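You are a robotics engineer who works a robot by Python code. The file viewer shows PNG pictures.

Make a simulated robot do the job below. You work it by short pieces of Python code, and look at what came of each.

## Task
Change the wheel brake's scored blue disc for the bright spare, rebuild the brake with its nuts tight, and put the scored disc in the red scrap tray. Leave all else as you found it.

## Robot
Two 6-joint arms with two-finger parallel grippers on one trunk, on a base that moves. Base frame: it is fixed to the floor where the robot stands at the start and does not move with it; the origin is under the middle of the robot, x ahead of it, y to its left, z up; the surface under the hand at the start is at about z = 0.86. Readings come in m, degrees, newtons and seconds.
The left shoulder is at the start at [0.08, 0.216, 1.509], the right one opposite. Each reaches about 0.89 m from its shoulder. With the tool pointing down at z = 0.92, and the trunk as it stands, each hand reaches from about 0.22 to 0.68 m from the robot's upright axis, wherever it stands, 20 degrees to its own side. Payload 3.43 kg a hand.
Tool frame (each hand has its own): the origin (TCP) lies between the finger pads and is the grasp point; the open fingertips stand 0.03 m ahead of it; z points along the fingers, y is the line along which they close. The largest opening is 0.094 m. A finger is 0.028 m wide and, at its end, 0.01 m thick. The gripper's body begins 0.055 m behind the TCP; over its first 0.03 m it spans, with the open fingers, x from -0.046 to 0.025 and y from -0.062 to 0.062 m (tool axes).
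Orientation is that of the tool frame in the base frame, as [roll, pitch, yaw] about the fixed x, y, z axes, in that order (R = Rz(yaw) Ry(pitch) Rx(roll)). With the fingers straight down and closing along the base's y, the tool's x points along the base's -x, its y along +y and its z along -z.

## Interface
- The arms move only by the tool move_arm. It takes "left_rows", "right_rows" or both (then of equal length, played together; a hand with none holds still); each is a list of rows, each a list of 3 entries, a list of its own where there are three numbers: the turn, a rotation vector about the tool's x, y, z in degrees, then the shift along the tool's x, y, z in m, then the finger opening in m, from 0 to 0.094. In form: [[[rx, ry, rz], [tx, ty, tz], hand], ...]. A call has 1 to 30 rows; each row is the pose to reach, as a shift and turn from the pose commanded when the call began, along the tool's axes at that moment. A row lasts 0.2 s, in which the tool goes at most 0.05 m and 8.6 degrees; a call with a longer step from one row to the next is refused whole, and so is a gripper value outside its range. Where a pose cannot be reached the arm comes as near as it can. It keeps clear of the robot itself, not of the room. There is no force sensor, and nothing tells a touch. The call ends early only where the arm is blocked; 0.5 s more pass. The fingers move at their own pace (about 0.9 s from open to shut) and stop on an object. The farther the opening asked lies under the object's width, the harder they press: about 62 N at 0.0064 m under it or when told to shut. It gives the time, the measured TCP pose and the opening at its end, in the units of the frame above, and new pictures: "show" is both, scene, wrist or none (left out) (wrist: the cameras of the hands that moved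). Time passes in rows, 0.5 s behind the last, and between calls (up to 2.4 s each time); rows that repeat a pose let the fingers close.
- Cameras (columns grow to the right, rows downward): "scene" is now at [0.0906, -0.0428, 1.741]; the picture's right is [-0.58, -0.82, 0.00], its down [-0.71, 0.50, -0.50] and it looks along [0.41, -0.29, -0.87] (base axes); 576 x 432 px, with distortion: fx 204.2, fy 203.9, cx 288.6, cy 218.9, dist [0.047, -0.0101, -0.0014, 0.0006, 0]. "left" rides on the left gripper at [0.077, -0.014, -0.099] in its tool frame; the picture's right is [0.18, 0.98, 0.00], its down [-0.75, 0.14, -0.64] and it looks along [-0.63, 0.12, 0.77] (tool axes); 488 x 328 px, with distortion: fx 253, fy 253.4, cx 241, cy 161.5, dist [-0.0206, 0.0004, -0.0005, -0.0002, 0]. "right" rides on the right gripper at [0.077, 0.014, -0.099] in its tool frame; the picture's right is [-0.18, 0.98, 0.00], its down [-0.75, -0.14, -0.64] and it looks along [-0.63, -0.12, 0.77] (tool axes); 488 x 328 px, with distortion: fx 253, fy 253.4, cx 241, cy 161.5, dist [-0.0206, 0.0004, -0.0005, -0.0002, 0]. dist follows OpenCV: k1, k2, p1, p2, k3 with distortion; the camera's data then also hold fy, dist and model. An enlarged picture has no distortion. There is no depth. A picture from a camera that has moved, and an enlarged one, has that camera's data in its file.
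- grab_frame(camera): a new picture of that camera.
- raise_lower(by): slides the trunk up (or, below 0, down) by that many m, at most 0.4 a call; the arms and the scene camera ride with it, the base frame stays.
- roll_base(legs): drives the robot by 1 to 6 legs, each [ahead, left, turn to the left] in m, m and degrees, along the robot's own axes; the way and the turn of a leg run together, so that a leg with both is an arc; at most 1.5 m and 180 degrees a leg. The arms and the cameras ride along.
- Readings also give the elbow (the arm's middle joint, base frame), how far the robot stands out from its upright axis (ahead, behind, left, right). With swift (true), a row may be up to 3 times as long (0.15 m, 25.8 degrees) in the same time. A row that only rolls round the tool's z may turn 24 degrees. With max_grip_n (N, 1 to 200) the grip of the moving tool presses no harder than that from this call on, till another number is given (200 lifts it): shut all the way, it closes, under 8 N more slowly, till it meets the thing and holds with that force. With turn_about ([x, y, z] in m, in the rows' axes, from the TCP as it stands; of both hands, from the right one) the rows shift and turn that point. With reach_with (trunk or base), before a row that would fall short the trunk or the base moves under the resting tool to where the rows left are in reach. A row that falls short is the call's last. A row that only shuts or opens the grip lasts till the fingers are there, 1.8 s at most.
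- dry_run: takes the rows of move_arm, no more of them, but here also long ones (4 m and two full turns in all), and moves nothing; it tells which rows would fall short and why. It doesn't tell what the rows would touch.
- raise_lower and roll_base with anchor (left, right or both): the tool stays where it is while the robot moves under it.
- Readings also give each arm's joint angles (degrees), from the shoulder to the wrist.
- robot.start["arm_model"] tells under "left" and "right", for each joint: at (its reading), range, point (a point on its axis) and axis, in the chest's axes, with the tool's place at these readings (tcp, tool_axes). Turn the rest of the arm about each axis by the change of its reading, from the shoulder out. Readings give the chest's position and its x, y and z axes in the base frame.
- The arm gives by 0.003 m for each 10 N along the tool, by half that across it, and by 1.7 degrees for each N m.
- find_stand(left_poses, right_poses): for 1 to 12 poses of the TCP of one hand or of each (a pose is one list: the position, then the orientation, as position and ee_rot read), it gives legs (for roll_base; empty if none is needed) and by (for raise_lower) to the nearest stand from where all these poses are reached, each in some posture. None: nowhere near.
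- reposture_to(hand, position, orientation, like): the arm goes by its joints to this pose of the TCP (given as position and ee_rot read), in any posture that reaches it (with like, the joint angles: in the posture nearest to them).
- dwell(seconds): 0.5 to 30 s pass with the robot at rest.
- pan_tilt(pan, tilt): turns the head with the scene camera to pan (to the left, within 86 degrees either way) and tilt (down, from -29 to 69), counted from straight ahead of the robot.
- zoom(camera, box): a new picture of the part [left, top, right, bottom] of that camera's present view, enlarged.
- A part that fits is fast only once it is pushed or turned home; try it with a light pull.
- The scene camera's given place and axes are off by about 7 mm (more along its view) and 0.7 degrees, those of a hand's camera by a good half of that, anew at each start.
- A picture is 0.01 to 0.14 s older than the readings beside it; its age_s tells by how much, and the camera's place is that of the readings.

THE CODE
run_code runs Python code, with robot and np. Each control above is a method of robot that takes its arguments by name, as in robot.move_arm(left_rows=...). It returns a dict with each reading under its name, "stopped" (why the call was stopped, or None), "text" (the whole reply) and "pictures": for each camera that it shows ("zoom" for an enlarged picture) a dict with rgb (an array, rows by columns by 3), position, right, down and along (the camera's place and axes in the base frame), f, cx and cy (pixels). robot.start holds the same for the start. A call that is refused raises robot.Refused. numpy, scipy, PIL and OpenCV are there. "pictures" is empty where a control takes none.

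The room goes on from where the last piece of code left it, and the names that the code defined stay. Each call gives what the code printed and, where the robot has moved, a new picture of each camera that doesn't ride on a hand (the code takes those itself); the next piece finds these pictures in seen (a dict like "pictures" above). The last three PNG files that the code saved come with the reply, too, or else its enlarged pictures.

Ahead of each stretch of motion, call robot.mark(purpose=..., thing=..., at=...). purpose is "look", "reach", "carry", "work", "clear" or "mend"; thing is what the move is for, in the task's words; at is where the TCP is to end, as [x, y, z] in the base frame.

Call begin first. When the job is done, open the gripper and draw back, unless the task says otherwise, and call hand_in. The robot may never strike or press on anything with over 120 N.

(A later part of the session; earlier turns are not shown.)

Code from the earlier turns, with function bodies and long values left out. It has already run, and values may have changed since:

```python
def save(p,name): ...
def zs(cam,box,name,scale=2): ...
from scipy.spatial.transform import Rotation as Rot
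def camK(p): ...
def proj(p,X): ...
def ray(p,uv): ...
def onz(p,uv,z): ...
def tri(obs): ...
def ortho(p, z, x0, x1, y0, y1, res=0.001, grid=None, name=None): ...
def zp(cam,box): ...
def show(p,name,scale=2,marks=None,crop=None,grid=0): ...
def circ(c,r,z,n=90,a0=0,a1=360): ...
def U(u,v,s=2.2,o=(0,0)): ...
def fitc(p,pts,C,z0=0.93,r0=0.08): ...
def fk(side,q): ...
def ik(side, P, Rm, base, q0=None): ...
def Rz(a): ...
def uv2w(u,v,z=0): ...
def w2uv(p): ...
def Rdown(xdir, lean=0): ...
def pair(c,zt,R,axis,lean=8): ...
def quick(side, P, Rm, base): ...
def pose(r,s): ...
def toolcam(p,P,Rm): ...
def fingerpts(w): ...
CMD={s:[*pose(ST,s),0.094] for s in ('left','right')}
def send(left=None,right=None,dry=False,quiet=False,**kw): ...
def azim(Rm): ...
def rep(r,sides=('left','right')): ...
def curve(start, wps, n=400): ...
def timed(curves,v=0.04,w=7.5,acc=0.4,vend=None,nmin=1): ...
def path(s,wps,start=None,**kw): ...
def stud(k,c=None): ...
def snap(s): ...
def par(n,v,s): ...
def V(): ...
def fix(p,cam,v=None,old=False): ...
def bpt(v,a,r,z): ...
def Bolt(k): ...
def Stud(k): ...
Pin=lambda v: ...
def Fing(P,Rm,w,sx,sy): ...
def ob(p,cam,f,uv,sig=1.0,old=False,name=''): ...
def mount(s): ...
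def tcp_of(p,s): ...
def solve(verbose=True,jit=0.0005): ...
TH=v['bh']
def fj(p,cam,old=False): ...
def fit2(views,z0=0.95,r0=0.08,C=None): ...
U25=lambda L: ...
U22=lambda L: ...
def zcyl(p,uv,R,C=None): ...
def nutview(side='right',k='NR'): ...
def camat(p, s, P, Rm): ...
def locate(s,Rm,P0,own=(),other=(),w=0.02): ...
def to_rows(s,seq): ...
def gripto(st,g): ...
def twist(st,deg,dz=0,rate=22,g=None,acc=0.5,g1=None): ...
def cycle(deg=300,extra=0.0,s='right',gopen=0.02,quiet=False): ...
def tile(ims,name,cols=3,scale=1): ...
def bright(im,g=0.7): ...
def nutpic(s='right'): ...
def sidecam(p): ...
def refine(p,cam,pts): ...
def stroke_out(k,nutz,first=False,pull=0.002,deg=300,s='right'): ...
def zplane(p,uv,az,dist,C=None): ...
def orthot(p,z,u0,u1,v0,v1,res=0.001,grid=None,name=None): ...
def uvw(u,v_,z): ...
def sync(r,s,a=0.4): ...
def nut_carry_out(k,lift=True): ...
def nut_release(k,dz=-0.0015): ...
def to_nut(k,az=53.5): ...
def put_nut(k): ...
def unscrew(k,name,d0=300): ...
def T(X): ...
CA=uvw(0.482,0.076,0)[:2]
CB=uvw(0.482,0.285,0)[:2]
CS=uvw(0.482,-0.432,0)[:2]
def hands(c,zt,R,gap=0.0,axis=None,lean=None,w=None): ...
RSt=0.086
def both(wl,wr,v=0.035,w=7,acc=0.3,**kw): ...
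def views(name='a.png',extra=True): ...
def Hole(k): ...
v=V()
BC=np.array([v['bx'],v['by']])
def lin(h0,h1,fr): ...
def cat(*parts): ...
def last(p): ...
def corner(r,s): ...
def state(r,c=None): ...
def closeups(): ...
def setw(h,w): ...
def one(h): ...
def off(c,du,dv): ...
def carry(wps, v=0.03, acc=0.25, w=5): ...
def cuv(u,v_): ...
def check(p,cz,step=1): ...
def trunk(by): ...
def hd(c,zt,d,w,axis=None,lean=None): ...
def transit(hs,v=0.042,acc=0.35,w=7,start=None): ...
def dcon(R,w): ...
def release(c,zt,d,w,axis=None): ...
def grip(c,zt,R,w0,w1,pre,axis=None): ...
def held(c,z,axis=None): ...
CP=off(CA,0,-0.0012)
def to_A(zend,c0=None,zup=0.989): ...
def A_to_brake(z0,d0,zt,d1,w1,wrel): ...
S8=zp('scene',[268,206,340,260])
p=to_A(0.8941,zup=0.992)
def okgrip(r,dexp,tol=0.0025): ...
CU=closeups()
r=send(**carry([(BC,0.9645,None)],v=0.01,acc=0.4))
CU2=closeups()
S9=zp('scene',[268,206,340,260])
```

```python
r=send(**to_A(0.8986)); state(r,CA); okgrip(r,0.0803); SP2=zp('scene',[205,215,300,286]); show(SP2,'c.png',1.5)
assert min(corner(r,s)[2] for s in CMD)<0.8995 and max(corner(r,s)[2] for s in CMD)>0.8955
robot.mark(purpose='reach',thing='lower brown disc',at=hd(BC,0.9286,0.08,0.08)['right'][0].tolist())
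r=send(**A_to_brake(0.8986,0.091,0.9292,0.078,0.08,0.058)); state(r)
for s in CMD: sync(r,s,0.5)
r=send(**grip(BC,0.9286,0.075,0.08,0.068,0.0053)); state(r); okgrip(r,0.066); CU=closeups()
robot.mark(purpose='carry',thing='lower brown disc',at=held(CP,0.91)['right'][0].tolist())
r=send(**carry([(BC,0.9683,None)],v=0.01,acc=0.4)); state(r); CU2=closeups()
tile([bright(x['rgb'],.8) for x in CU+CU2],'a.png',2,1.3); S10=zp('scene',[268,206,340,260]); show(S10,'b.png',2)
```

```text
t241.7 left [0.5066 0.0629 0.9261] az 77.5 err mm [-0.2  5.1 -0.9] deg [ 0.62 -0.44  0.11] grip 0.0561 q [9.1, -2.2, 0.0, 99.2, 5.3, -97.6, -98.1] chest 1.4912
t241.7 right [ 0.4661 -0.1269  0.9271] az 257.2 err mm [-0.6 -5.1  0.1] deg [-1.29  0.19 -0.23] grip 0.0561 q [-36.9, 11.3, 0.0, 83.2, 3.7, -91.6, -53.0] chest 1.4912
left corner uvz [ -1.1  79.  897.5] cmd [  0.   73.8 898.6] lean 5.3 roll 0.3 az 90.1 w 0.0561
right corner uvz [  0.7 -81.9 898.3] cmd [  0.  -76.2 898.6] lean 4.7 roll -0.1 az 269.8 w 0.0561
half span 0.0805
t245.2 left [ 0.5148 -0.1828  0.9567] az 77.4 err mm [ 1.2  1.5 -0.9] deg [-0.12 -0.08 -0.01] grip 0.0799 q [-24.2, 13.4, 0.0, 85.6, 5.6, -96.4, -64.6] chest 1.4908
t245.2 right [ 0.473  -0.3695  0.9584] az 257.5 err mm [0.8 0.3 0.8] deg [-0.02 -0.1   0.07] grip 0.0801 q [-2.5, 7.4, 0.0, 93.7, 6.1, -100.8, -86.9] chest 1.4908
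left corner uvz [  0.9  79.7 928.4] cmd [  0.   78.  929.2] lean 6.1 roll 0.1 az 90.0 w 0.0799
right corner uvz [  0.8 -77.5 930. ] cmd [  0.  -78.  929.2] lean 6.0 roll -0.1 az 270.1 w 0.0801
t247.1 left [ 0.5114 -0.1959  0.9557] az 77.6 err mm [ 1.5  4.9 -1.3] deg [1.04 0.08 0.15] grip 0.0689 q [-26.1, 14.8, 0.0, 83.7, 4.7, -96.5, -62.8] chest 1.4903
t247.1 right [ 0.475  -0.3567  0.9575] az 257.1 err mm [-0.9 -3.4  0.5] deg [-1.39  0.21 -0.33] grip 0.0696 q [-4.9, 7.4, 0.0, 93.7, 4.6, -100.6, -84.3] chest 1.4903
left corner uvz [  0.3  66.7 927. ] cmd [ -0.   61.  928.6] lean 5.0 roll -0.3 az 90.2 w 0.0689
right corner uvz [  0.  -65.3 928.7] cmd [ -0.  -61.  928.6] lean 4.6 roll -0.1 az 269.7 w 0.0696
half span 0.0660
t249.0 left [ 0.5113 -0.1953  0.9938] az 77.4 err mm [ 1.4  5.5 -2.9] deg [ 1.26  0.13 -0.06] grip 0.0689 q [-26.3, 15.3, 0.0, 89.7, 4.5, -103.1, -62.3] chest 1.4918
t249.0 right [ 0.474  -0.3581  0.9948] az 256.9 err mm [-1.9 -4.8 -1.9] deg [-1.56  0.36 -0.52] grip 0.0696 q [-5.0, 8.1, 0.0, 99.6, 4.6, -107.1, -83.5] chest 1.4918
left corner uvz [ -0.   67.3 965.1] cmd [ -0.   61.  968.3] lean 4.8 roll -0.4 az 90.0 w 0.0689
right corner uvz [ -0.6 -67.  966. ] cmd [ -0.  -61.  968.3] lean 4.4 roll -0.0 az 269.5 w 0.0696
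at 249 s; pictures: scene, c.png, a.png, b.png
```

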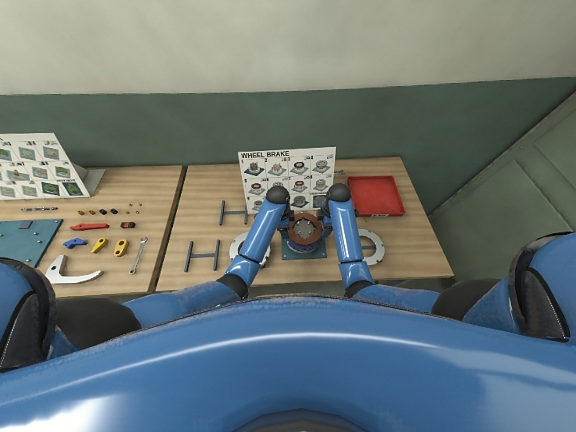

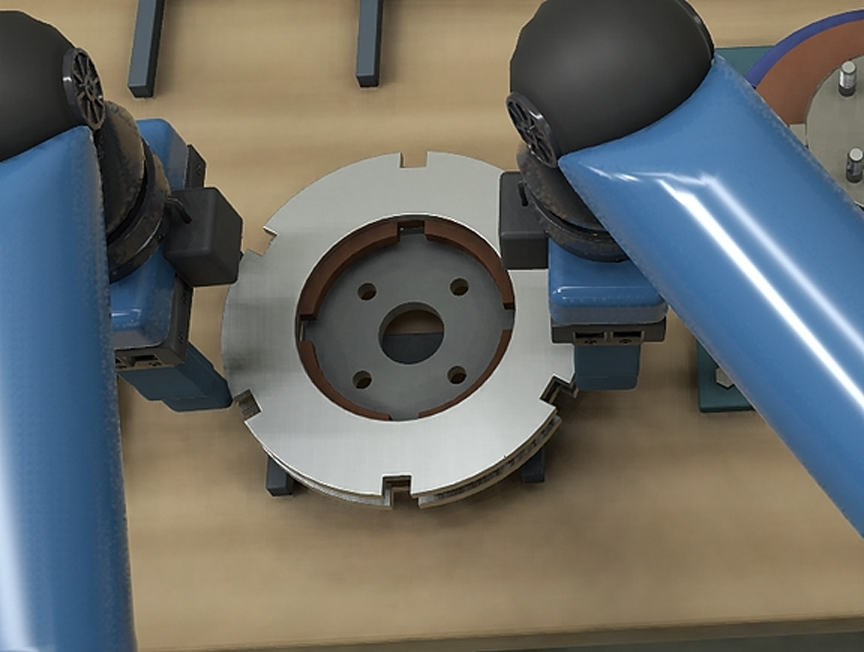

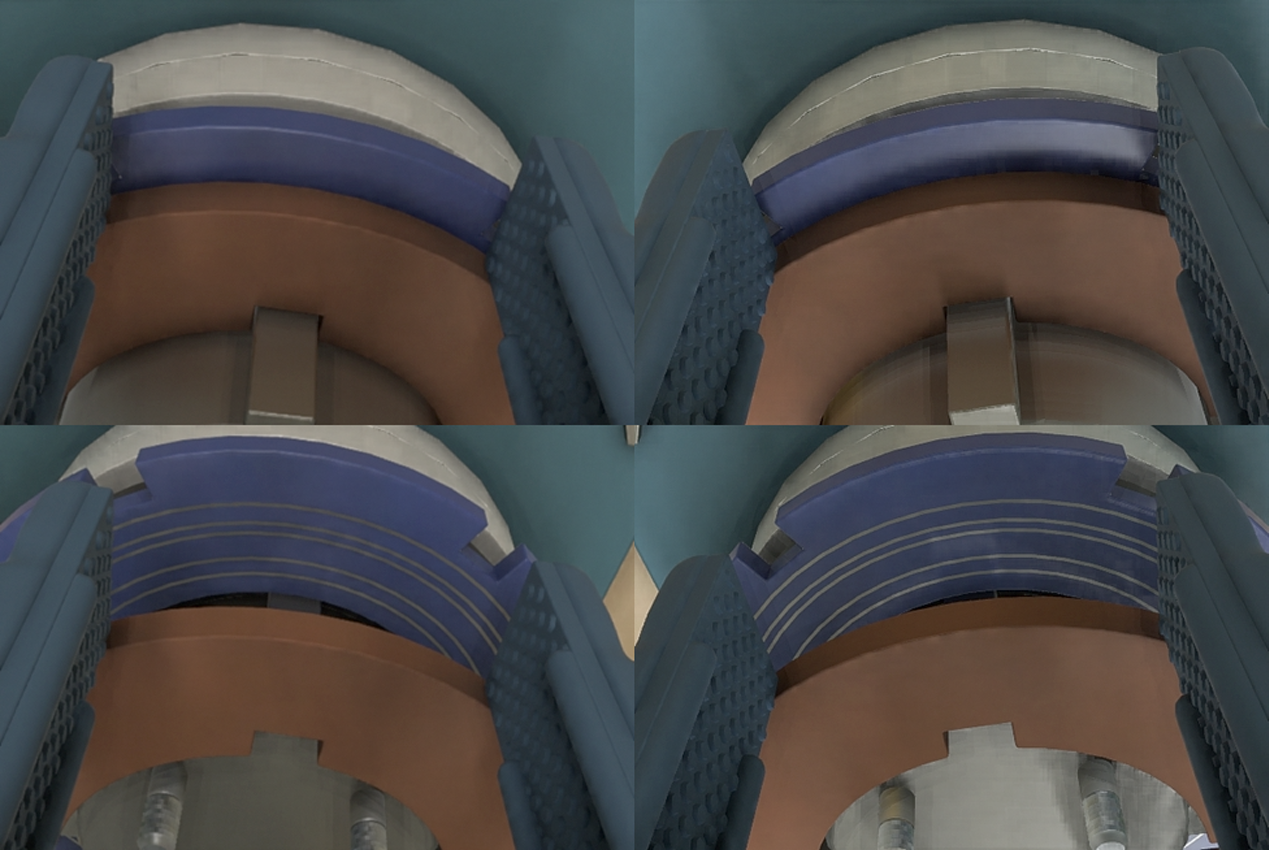

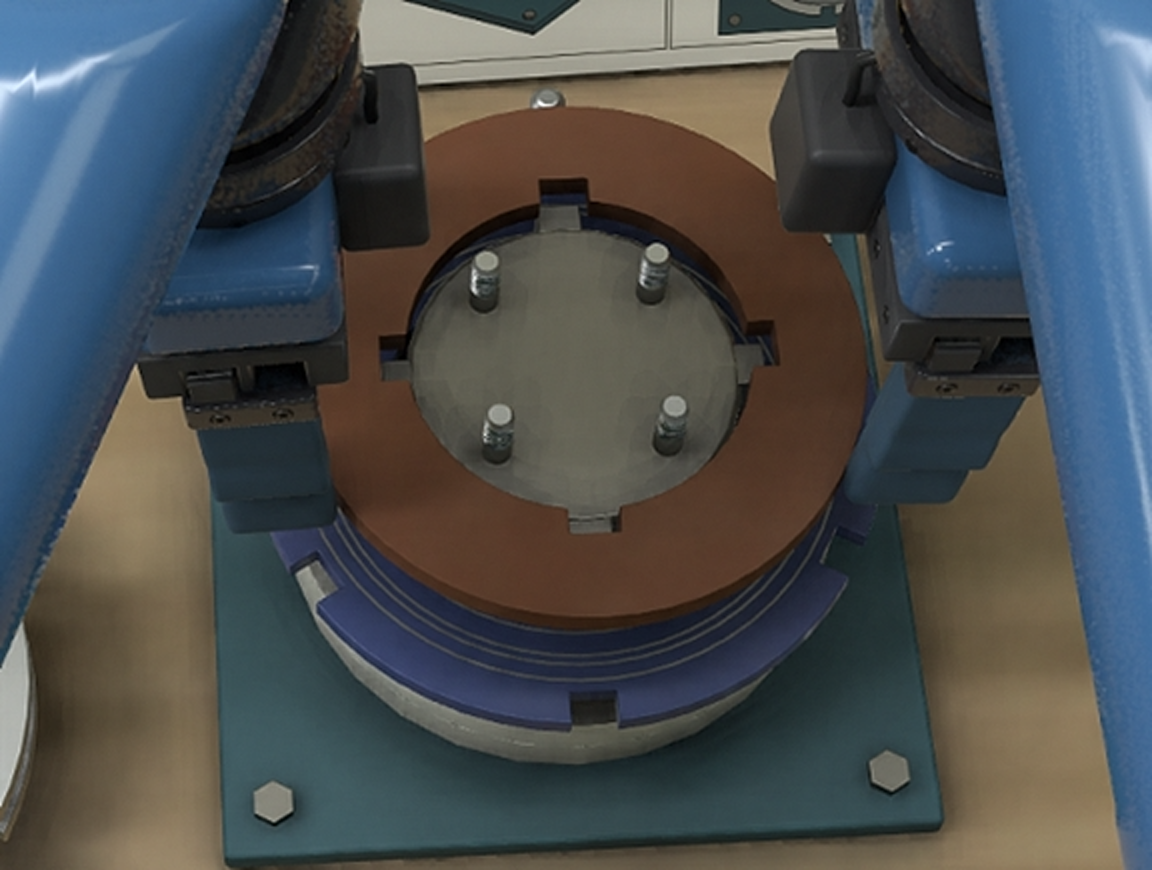

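```python
r=send(**to_A(0.9099,zup=0.992)); state(r,CA); okgrip(r,0.066); SP3=zp('scene',[205,215,300,286]); show(SP3,'c.png',1.5); RA_BROWN5=r
assert min(corner(r,s)[2] for s in CMD)<0.9105 and max(corner(r,s)[2] for s in CMD)>0.9065
robot.mark(purpose='reach',thing='scored blue disc',at=hd(BC,0.917,0.08,0.066)['right'][0].tolist())
r=send(**A_to_brake(0.9099,0.078,0.917,0.089,0.066,0.07)); state(r); S11=zp('scene',[268,206,340,260])
for s in CMD: sync(r,s,0.5)
r=send(**grip(BC,0.917,RSt,0.066,0.056,0.0060)); state(r); okgrip(r,0.080); CU=closeups()
robot.mark(purpose='carry',thing='scored blue disc',at=held(CB,0.873,TH-15)['right'][0].tolist())
r=send(**carry([(BC,0.9645,None)],v=0.012,acc=0.4)); state(r); CU2=closeups()
tile([bright(x['rgb'],.8) for x in CU+CU2],'a.png',2,1.3); S12=zp('scene',[268,206,340,260]); show(S12,'b.png',2)
```

```text
t252.6 left [0.5054 0.0481 0.937 ] az 77.3 err mm [ 1.7  3.9 -1.3] deg [ 0.91 -0.51 -0.09] grip 0.0688 q [6.7, -2.3, 0.0, 101.4, 5.0, -99.4, -95.5] chest 1.4925
t252.6 right [ 0.4672 -0.1112  0.9393] az 256.9 err mm [-2.5 -3.   1. ] deg [-1.46  0.33 -0.52] grip 0.0692 q [-38.5, 12.8, 0.0, 83.3, 3.6, -93.3, -51.0] chest 1.4925
left corner uvz [  0.9  64.5 908.3] cmd [  0.   59.8 909.9] lean 5.0 roll 0.3 az 89.9 w 0.0688
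right corner uvz [ -1.6 -66.4 910.5] cmd [ -0.  -62.2 909.9] lean 4.5 roll -0.0 az 269.5 w 0.0692
half span 0.0655
t256.2 left [ 0.5173 -0.1757  0.9457] az 77.4 err mm [ 1.3 -2.2  0.3] deg [-0.07 -0.29  0.01] grip 0.0657 q [-23.2, 12.7, 0.0, 84.5, 5.5, -94.5, -65.9] chest 1.4923
t256.2 right [ 0.4676 -0.3794  0.9451] az 257.5 err mm [-2.2  1.2 -0.3] deg [ 0.1  -0.02  0.08] grip 0.0665 q [-0.9, 7.0, 0.0, 92.0, 6.1, -98.8, -88.5] chest 1.4923
left corner uvz [  1.9  87.2 917.3] cmd [ -0.  89. 917.] lean 6.0 roll 0.3 az 90.0 w 0.0657
right corner uvz [ -2.4 -88.3 916.8] cmd [ -0. -89. 917.] lean 6.1 roll -0.0 az 270.1 w 0.0665
t257.8 left [ 0.5127 -0.1819  0.9446] az 77.8 err mm [-0.2  5.3 -0.8] deg [ 0.7  -0.56  0.42] grip 0.0565 q [-24.5, 13.2, 0.0, 83.7, 4.7, -94.3, -64.3] chest 1.4916
t257.8 right [ 0.4725 -0.3723  0.9447] az 257.6 err mm [-0.3 -5.4 -0.7] deg [-0.98  0.22  0.18] grip 0.0574 q [-2.7, 7.5, 0.0, 91.4, 5.0, -98.7, -87.1] chest 1.4916
left corner uvz [ -1.1  80.5 916. ] cmd [ -0.  75. 917.] lean 5.2 roll 0.4 az 90.4 w 0.0565
right corner uvz [  0.8 -80.8 916. ] cmd [  0. -75. 917.] lean 5.0 roll -0.0 az 270.2 w 0.0574
half span 0.0807
t259.5 left [ 0.5136 -0.1824  0.9897] az 77.6 err mm [ 0.7  4.8 -3.2] deg [ 0.98 -0.22  0.18] grip 0.0565 q [-24.6, 13.9, 0.0, 90.9, 4.6, -102.7, -63.7] chest 1.4921
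t259.5 right [ 0.4728 -0.3702  0.991 ] az 257.3 err mm [-0.  -3.3 -1.9] deg [-1.03  0.43 -0.1 ] grip 0.0572 q [-2.8, 8.2, 0.0, 98.8, 5.1, -106.8, -86.0] chest 1.4921
left corner uvz [ -0.3  80.3 961. ] cmd [ -0.   75.  964.5] lean 5.0 roll 0.0 az 90.2 w 0.0565
right corner uvz [  0.6 -78.8 962.3] cmd [  0.  -75.  964.5] lean 4.9 roll 0.2 az 269.9 w 0.0572
at 260 s; pictures: scene, c.png, a.png, b.png
```

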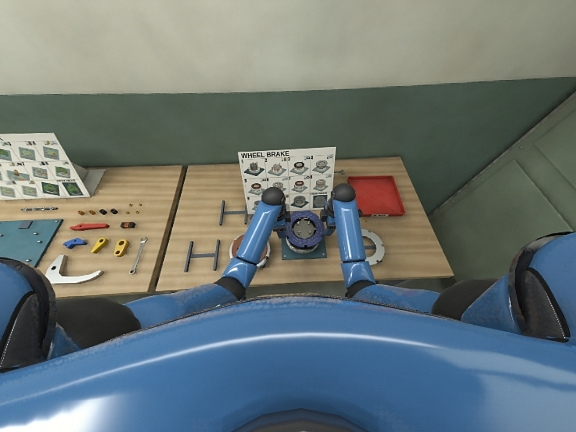

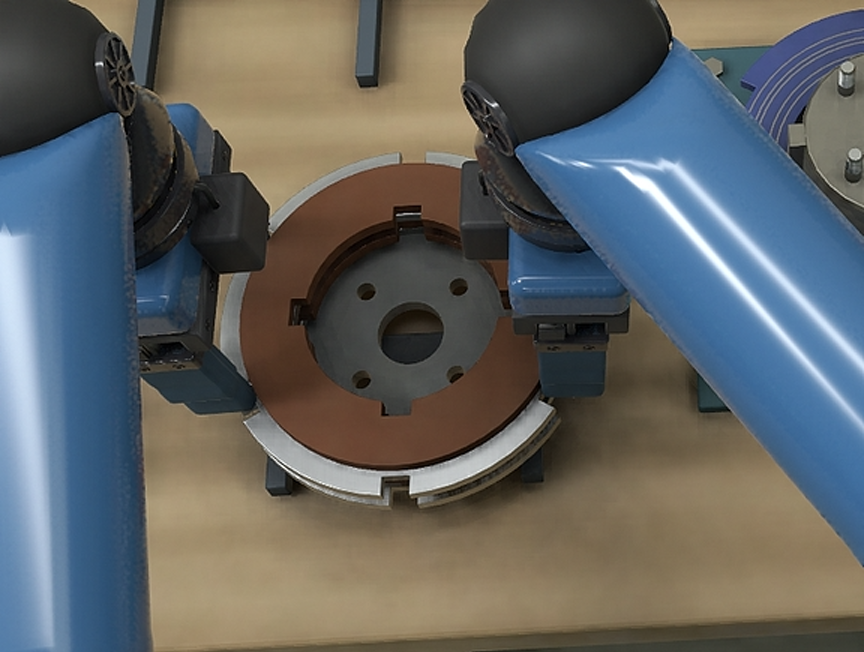

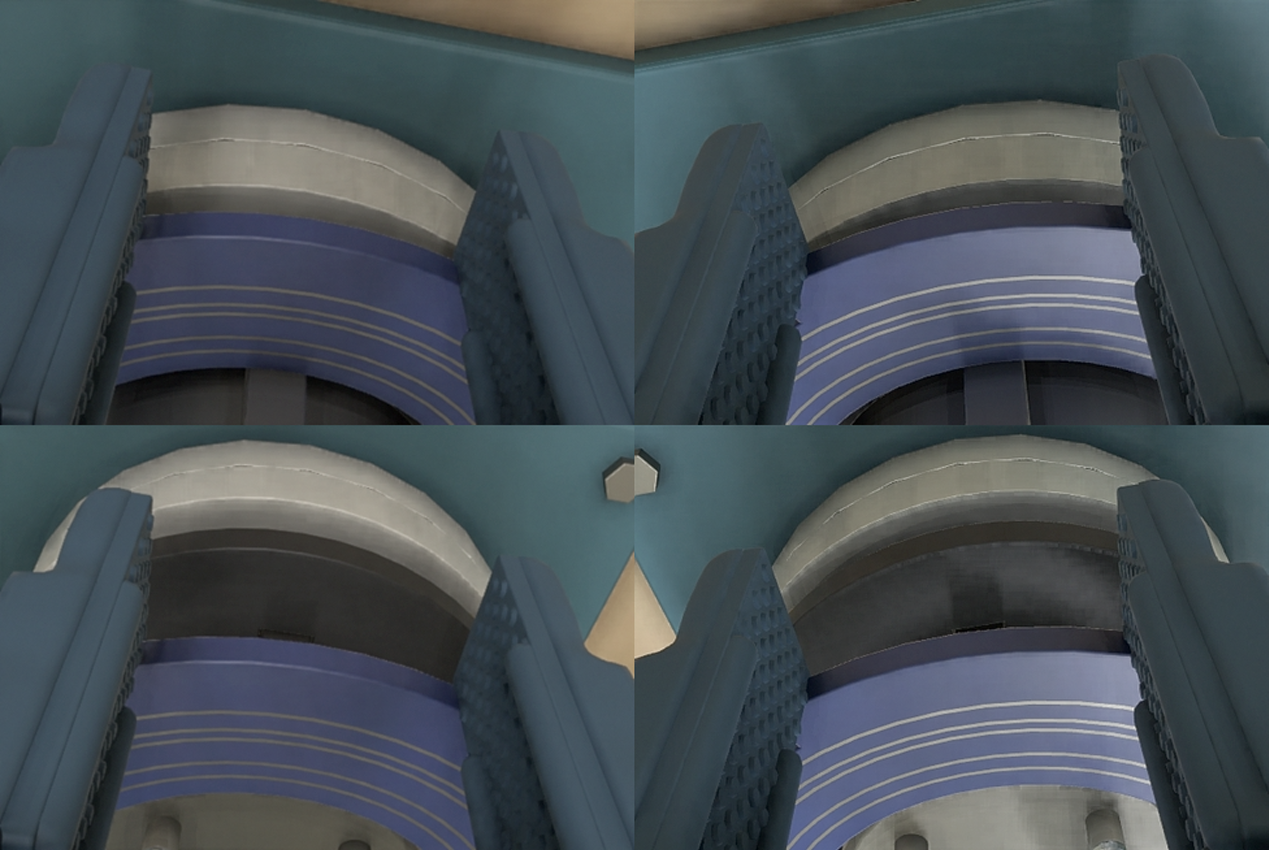

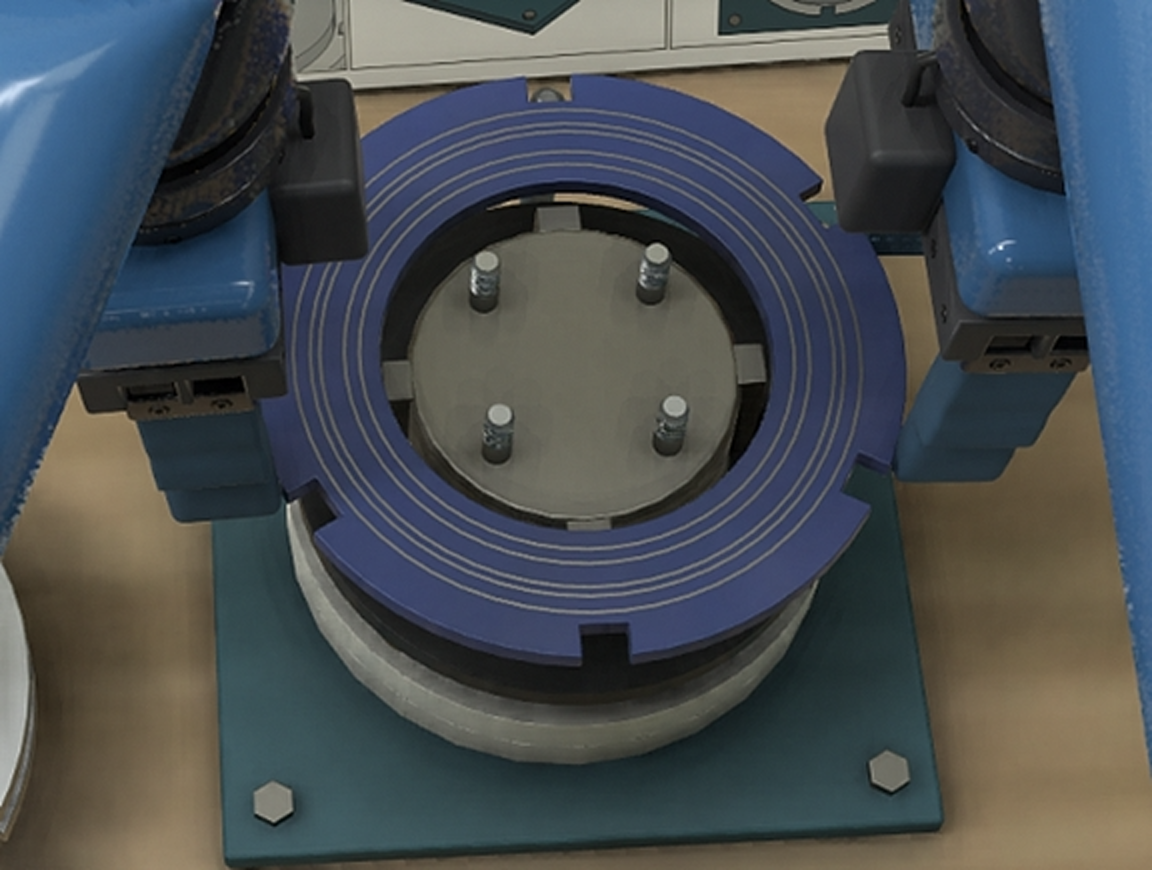

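```python
AXB=TH-10
p=carry([(BC,0.989,None),(cuv(0.543,-0.12),0.9975,None),(cuv(0.53,0.02),0.996,None),(cuv(0.50,0.18),0.975,TH-5),(cuv(0.484,0.278),0.945,AXB),(CB,0.9215,AXB)],acc=0.22); check(p,1.492,2); print(len(p['left']))
q={s:[(p[s][-1][0]-[0,0,0.0485],p[s][-1][1],0.056)] for s in p}
for cz in (1.452,1.447): check(q,cz)
print(np.round([T(q[0]+q[1]@[-0.014,0,0.03])[0] for q in p['right']],3))
send(**p,dry=True)
```

```text
1.492 {'left': 'wrist -113.5 elbow 83.4 q7 -135..-63 err 0.0000', 'right': 'wrist -111.6 elbow 42.3 q7 -86..-25 err 0.0000'}
21
1.452 {'left': 'wrist -100.2 elbow 81.9 q7 -135..-135 err 0.0000', 'right': 'wrist -74.1 elbow 39.3 q7 -25..-25 err 0.0000'}
1.447 {'left': 'wrist -101.1 elbow 82.8 q7 -135..-135 err 0.0000', 'right': 'wrist -75.4 elbow 41.1 q7 -25..-25 err 0.0000'}
[[ 0.541 -0.238  0.969]
 [ 0.541 -0.238  0.981]
 [ 0.542 -0.23   0.993]
 [ 0.543 -0.206  0.997]
 [ 0.542 -0.177  0.998]
 [ 0.54  -0.147  0.997]
 [ 0.538 -0.117  0.997]
 [ 0.535 -0.087  0.997]
 [ 0.53  -0.058  0.996]
 [ 0.524 -0.028  0.995]
 [ 0.518  0.001  0.992]
 [ 0.511  0.03   0.988]
 [ 0.504  0.06   0.983]
 [ 0.497  0.088  0.978]
 [ 0.491  0.118  0.973]
 [ 0.484  0.147  0.967]
 [ 0.478  0.175  0.96 ]
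 [ 0.473  0.198  0.951]
 [ 0.47   0.208  0.937]
 [ 0.469  0.21   0.926]
 [ 0.469  0.211  0.922]]
every row is in reach
at 260 s; pictures: scene
```

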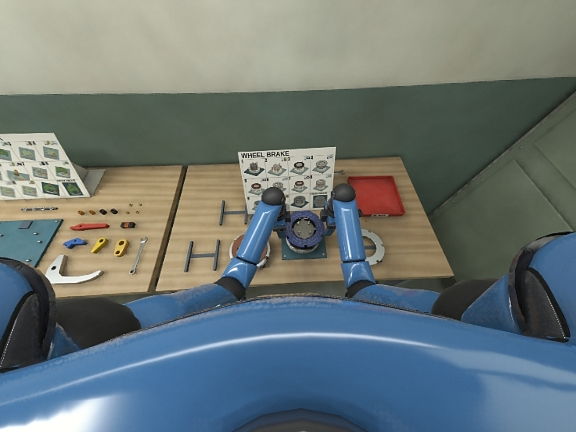

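```python
p=carry([(BC,0.989,None),(cuv(0.543,-0.12),0.9975,None),(cuv(0.535,0.02),0.995,None),(cuv(0.508,0.18),0.967,TH-5),(cuv(0.485,0.278),0.942,AXB),(CB,0.9215,AXB)],acc=0.22); check(p,1.492,2)
r=send(**p); state(r,CB); okgrip(r,0.080)
r=trunk(-0.043); state(r,CB); CU=closeups(); zs('scene',[150,215,270,305],'b.png')
```

```text
1.492 {'left': 'wrist -112.7 elbow 83.4 q7 -135..-63 err 0.0000', 'right': 'wrist -111.6 elbow 42.3 q7 -86..-25 err 0.0000'}
t264.2 left [0.5694 0.2619 0.9476] az 67.6 err mm [ 1.6  3.8 -2.3] deg [ 0.53 -0.54  0.21] grip 0.0564 q [36.4, 13.9, 0.0, 83.3, 4.0, -100.9, -135.2] chest 1.4913
t264.2 right [0.4948 0.0832 0.9442] az 247.3 err mm [-2.4 -5.  -5.7] deg [-1.32  0.98 -0.08] grip 0.0567 q [-55.6, 39.5, 0.0, 41.6, 2.2, -77.1, -24.9] chest 1.4913
left corner uvz [ 14.   78.2 919. ] cmd [ 13.   73.8 921.5] lean 5.3 roll 0.3 az 80.2 w 0.0564
right corner uvz [-14.6 -80.  915.4] cmd [-13.  -73.8 921.5] lean 4.4 roll 0.4 az 259.9 w 0.0567
half span 0.0804
chest [0.0413, -0.0875, 1.4529] [-0.782, 0.058]
left corner uvz [ 12.5  78.7 877.4] cmd [ 13.   73.8 878.5] lean 5.3 roll 0.4 az 80.3 w 0.0564
right corner uvz [-15.3 -79.7 871.9] cmd [-13.  -73.8 878.5] lean 4.4 roll 0.2 az 259.8 w 0.0567
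at 265 s; pictures: scene, a.png, b.png
```

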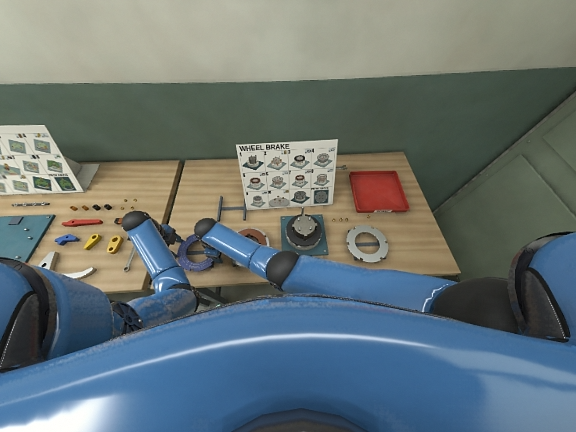

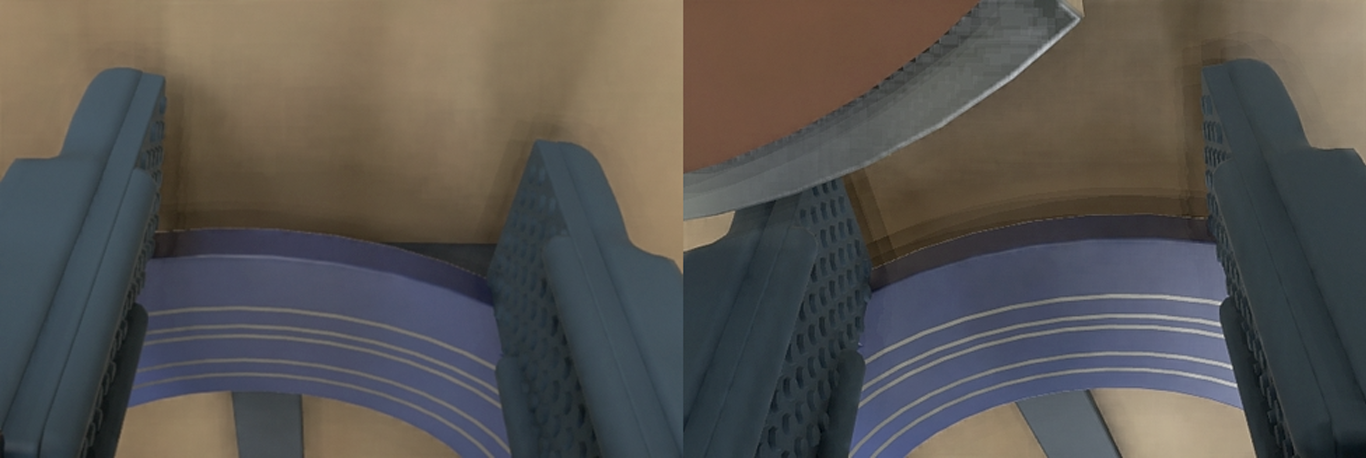

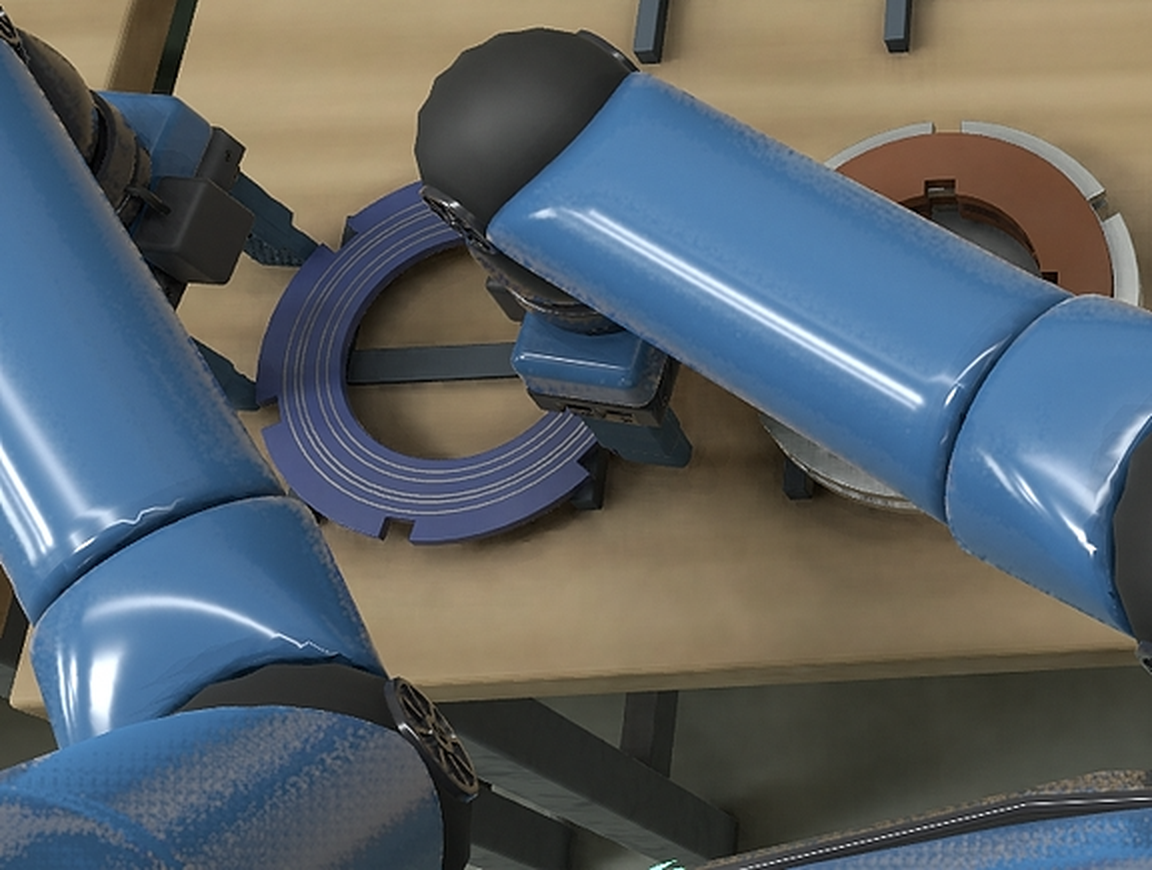

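```python
def pitched(h,deg):
    # tip the fingers away from the robot about the fingertip corner
    Q=Rot.from_rotvec(-np.radians(deg)*Rz(TH)[:,1]).as_matrix(); out={}
    for s,(P,Rm,g) in h.items():
        k=P+Rm@np.array([-0.014,0,0.03]); out[s]=(k+Q@(P-k),Q@Rm,g)
    return out
def dz(h,l,r_): return {'left':(h['left'][0]+[0,0,l],)+tuple(h['left'][1:]),'right':(h['right'][0]+[0,0,r_],)+tuple(h['right'][1:])}
AXS=TH+30
hdown=dz({s:tuple(CMD[s]) for s in CMD},-0.006,-0.0015)
pdown=lin(CMD,hdown,[0.35,0.8,1])
hrel=dz(hd(CB,0.8725,0.0815,0.068,AXB),0,0.0035); hrel['left']=hd(CB,0.8725,0.084,0.068,AXB)['left']
prel=lin(hdown,hrel,[0.3,0.7,1,1])
ptr=transit([hd(CB,0.905,0.083,0.068,AXB),hd(cuv(0.49,0.265),0.938,0.088,0.066,AXB+2),pitched(hd(cuv(0.52,0.11),0.975,0.09,0.066,TH),10),pitched(hd(cuv(0.535,-0.04),1.0,0.092,0.066,TH+5),16),pitched(hd(cuv(0.53,-0.27),1.0,0.094,0.066,TH+15),16),pitched(hd(cuv(0.492,-0.415),0.955,0.094,0.066,AXS-2),5),hd(CS,0.905,0.093,0.066,AXS),hd(CS,0.874,0.090,0.066,AXS)],start=hrel)
check(ptr,1.451); print(len(ptr['left']))
for s in CMD: print(np.round([T(q[0]+q[1]@[-0.014,0,0.03])[0] for q in ptr[s]],3).T)
```

```text
1.451 {'left': 'wrist -112.4 elbow 54.8 q7 -136..-1 err 0.0000', 'right': 'wrist -111.4 elbow 47.3 q7 -151..-26 err 0.0000'}
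24
[[ 0.496  0.496  0.502  0.509  0.513  0.517  0.52   0.523  0.525  0.527  0.527  0.525  0.523  0.52   0.515  0.508  0.499  0.486  0.472  0.457  0.442  0.436
   0.436  0.437]
 [ 0.368  0.367  0.353  0.319  0.279  0.239  0.199  0.159  0.119  0.078  0.037 -0.003 -0.044 -0.085 -0.125 -0.165 -0.205 -0.243 -0.279 -0.313 -0.341 -0.351
  -0.354 -0.354]
 [ 0.882  0.905  0.937  0.953  0.962  0.968  0.975  0.984  0.992  0.998  1.     1.     1.     1.     1.     1.     0.998  0.992  0.982  0.968  0.942  0.907
   0.884  0.874]]
[[ 0.468  0.468  0.476  0.487  0.497  0.507  0.516  0.525  0.532  0.537  0.542  0.546  0.549  0.552  0.553  0.554  0.554  0.551  0.547  0.541  0.533  0.529
   0.527  0.527]
 [ 0.204  0.203  0.182  0.146  0.11   0.073  0.035 -0.003 -0.042 -0.082 -0.122 -0.162 -0.202 -0.242 -0.282 -0.323 -0.363 -0.402 -0.442 -0.48  -0.505 -0.512
  -0.511 -0.51 ]
 [ 0.886  0.908  0.935  0.951  0.96   0.966  0.972  0.98   0.988  0.996  1.     1.     1.     1.     1.     1.     1.     0.996  0.986  0.97   0.941  0.906
   0.883  0.874]]
at 265 s; pictures: none, as the robot has not moved
```

```python
ptr=transit([hd(CB,0.905,0.083,0.068,AXB),hd(cuv(0.49,0.265),0.94,0.088,0.066,AXB+2),pitched(hd(cuv(0.52,0.11),0.985,0.09,0.066,TH),13),pitched(hd(cuv(0.535,-0.02),1.012,0.092,0.066,TH+5),20),pitched(hd(cuv(0.53,-0.275),1.012,0.094,0.066,TH+15),20),pitched(hd(cuv(0.492,-0.415),0.96,0.094,0.066,AXS-2),6),hd(CS,0.905,0.093,0.066,AXS),hd(CS,0.875,0.090,0.066,AXS)],start=hrel)
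check(ptr,1.451)
def tips(q): return np.array([q[0]+q[1]@[sx*0.014,sy*(q[2]/2+t),0.03] for sx in (1,-1) for sy in (1,-1) for t in (0,0.01)])
def lowover(p,c,R):
    return min([t[2] for s in p for q in p[s] for t in tips(q) if np.linalg.norm(t[:2]-c)<R]+[9])
print('lowest tip over hub',lowover(ptr,BC,0.06),'over pin',lowover(ptr,Pin(v)[:2],0.025),'over pile',lowover(ptr,CP,0.088))
r=send(**pdown); state(r,CB)
robot.mark(purpose='reach',thing='bright spare disc',at=hd(CS,0.875,0.08,0.066,AXS)['right'][0].tolist())
r=send(**prel); state(r,CB); CUB=closeups()
send(**ptr,dry=True)
```

```text
1.451 {'left': 'wrist -112.6 elbow 55.0 q7 -136..-1 err 0.0000', 'right': 'wrist -111.1 elbow 47.4 q7 -151..-26 err 0.0000'}
lowest tip over hub 0.9955628869712839 over pin 9 over pile 0.9338715313995211
t266.1 left [0.569  0.2624 0.9004] az 67.7 err mm [ 1.2  4.3 -0.5] deg [ 0.46 -0.73  0.33] grip 0.0564 q [36.4, 13.9, 0.0, 82.3, 4.0, -99.6, -135.3] chest 1.45
t266.1 right [0.4943 0.0836 0.9008] az 247.3 err mm [-2.9 -4.6 -4.6] deg [-1.25  0.63 -0.11] grip 0.0567 q [-55.6, 39.6, 0.0, 41.1, 2.0, -76.5, -24.9] chest 1.45
left corner uvz [ 13.6  78.5 871.8] cmd [ 13.   73.8 872.5] lean 5.3 roll 0.5 az 80.3 w 0.0564
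right corner uvz [-15.  -79.6 872. ] cmd [-13.  -73.8 877. ] lean 4.6 roll 0.1 az 259.9 w 0.0567
t267.1 left [0.5702 0.2665 0.8991] az 67.8 err mm [-1.1  0.  -1.8] deg [-0.05  0.13  0.37] grip 0.0679 q [37.0, 15.0, 0.0, 80.5, 4.2, -99.9, -135.8] chest 1.4501
t267.1 right [0.4948 0.0837 0.9042] az 247.3 err mm [ 0.1  1.5 -0.2] deg [-0.09  0.04 -0.12] grip 0.0673 q [-55.4, 38.1, 0.0, 44.2, 2.5, -76.9, -25.2] chest 1.4501
left corner uvz [ 13.5  82.5 870.8] cmd [ 14.6  82.7 872.5] lean 6.1 roll -0.1 az 80.4 w 0.0679
right corner uvz [-14.3 -78.8 875.8] cmd [-14.2 -80.3 876. ] lean 5.9 roll -0.0 az 259.9 w 0.0673
left hand would fall short: row 20, 21, 22, 23, 24 (row 20: the arm would meet the robot's body; short by 0.012 m and 1.0 degrees; no clear posture reaches the last pose from here; it does with the base 0.0 m ahead and -0.6 to the left; with reach_with the robot looks for a place from which the rows are in reach)
at 267 s; pictures: scene, a.png
```

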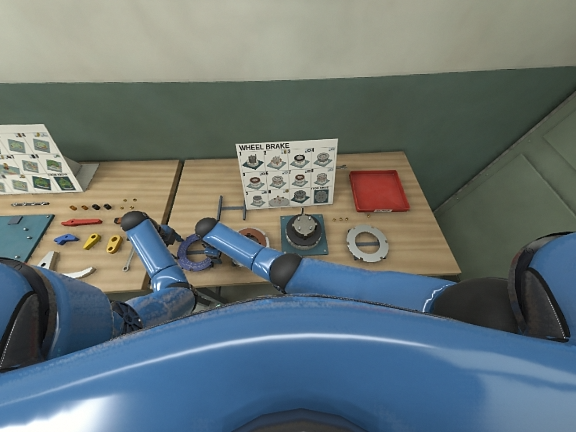

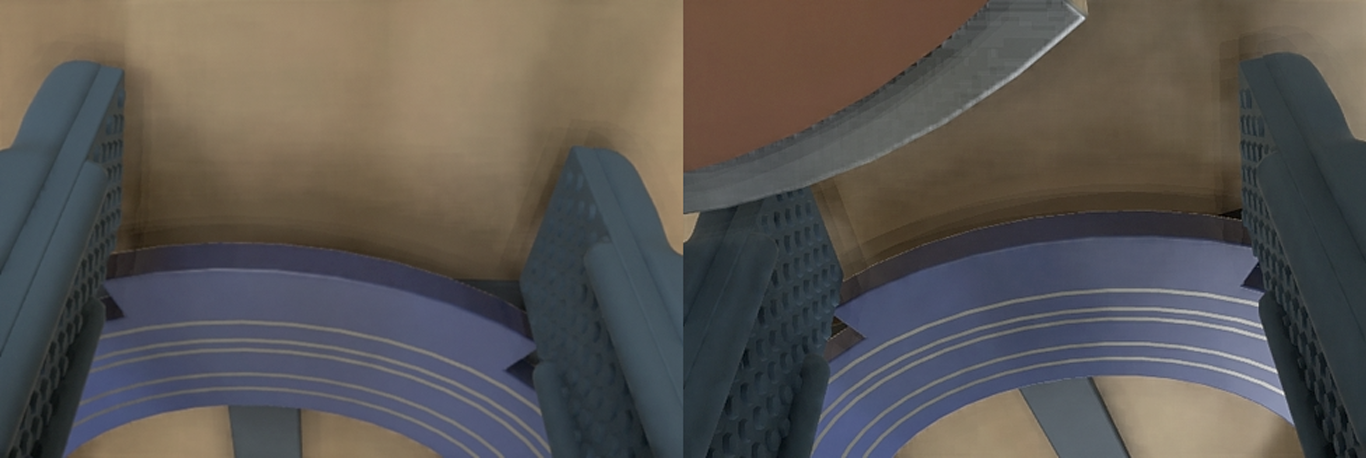

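```python
def drytarget(hs,label):
    p=transit([pitched(hd(cuv(0.535,-0.02),0.98,0.092,0.066,TH+5),15)]+hs)
    print('---',label,end=' '); check(p,1.45,5); send(**p,dry=True)
for ax,dzz in ((30,-0.04),(30,-0.058),(0,0),(0,-0.02),(-30,0),(15,0)):
    drytarget([hd(cuv(0.54,-0.30),0.95+dzz,0.085,0.066,TH+ax*0.5),hd(CS,0.93+dzz,0.09,0.066,TH+ax),hd(CS,0.872+dzz,0.09,0.066,TH+ax)],(ax,dzz))
```

```text
--- (30, -0.04) 1.45 {'left': 'wrist -107.9 elbow 42.9 q7 -135..-1 err 0.0000', 'right': 'wrist -105.4 elbow 48.9 q7 -152..-26 err 0.0000'}
left hand would fall short: row 20, 21, 22, 23 (row 20: the arm would meet the robot's body; short by 0.01 m and 1.0 degrees; no clear posture reaches the last pose from here; it does with the base 0.0 m ahead and -0.1 to the left; with reach_with the robot looks for a place from which the rows are in reach)
--- (30, -0.058) 1.45 {'left': 'wrist -108.0 elbow 35.1 q7 -135..-1 err 0.0000', 'right': 'wrist -103.5 elbow 49.0 q7 -152..-26 err 0.0000'}
left hand would fall short: row 20, 21, 22, 23 (row 20: the arm would meet the robot's body; short by 0.009 m and 1.0 degrees; no clear posture reaches the last pose from here; it does with the base 0.0 m ahead and -0.1 to the left; with reach_with the robot looks for a place from which the rows are in reach)
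--- (0, 0) 1.45 {'left': 'wrist -107.8 elbow 45.3 q7 -135..-38 err 0.0000', 'right': 'wrist -112.1 elbow 48.8 q7 -127..-26 err 0.0000'}
every row is in reach
--- (0, -0.02) 1.45 {'left': 'wrist -108.0 elbow 38.2 q7 -135..-38 err 0.0000', 'right': 'wrist -108.8 elbow 48.9 q7 -128..-26 err 0.0000'}
every row is in reach
--- (-30, 0) 1.45 {'left': 'wrist -107.8 elbow 12.5 q7 -135..-67 err 0.0109', 'right': 'wrist -112.2 elbow 48.9 q7 -101..-26 err 0.0000'}
left hand would fall short: row 21, 22, 23 (row 21: the arm is stretched; short by 0.004 m and 0.0 degrees; no clear posture reaches the last pose from here; it does with the base 0.318 m ahead and -0.318 to the left; with reach_with the robot looks for a place from which the rows are in reach)
--- (15, 0) 1.45 {'left': 'wrist -107.7 elbow 52.6 q7 -135..-20 err 0.0000', 'right': 'wrist -111.9 elbow 48.8 q7 -139..-26 err 0.0000'}
every row is in reach
at 267 s; pictures: scene
```

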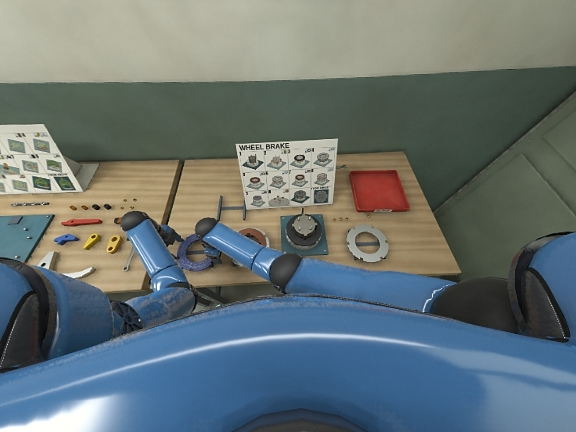

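```python
AXS=TH+10
ptr=transit([hd(CB,0.905,0.083,0.068,AXB),hd(cuv(0.49,0.265),0.94,0.088,0.066,AXB+2),pitched(hd(cuv(0.52,0.11),0.985,0.09,0.066,TH-4),13),pitched(hd(cuv(0.535,-0.02),1.012,0.092,0.066,TH),20),pitched(hd(cuv(0.53,-0.29),1.012,0.094,0.066,TH+5),20),pitched(hd(cuv(0.492,-0.418),0.96,0.094,0.066,AXS-1),6),hd(CS,0.905,0.093,0.066,AXS),hd(CS,0.875,0.090,0.066,AXS)])
check(ptr,1.451,2); print('lowest tip over hub',lowover(ptr,BC,0.06),'over brake',lowover(ptr,BC,0.09),'over pile',lowover(ptr,CP,0.088))
rr=send(**ptr,dry=True); assert 'every row' in rr['text']
r=send(**ptr); state(r,CS); views('a.png'); S13=zp('scene',[268,206,340,260]); show(S13,'b.png',2); zs('scene',[325,205,410,275],'c.png')
```

```text
1.451 {'left': 'wrist -112.1 elbow 51.4 q7 -136..-26 err 0.0000', 'right': 'wrist -111.3 elbow 47.3 q7 -135..-25 err 0.0000'}
lowest tip over hub 0.994643210479745 over brake 0.9929810913491176 over pile 0.9345456176441237
every row is in reach
t272.3 left [ 0.3808 -0.4196  0.9044] az 87.5 err mm [-0.3  0.1  1. ] deg [-0.1  -0.09  0.09] grip 0.0662 q [-54.1, 33.2, 0.0, 52.8, 2.5, -80.4, -25.7] chest 1.4504
t272.3 right [ 0.3711 -0.6344  0.9037] az 267.7 err mm [-0.4 -0.8  0.3] deg [-0.3   0.01  0.28] grip 0.0664 q [35.5, 15.2, 0.0, 81.1, 4.1, -100.4, -135.5] chest 1.4504
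left corner uvz [-15.9  88.6 876.1] cmd [-15.6  88.6 875. ] lean 6.1 roll 0.1 az 100.1 w 0.0662
right corner uvz [ 15.4 -89.7 875.2] cmd [ 15.6 -88.6 875. ] lean 5.7 roll -0.0 az 280.3 w 0.0664
at 272 s; pictures: scene, a.png, b.png, c.png
```

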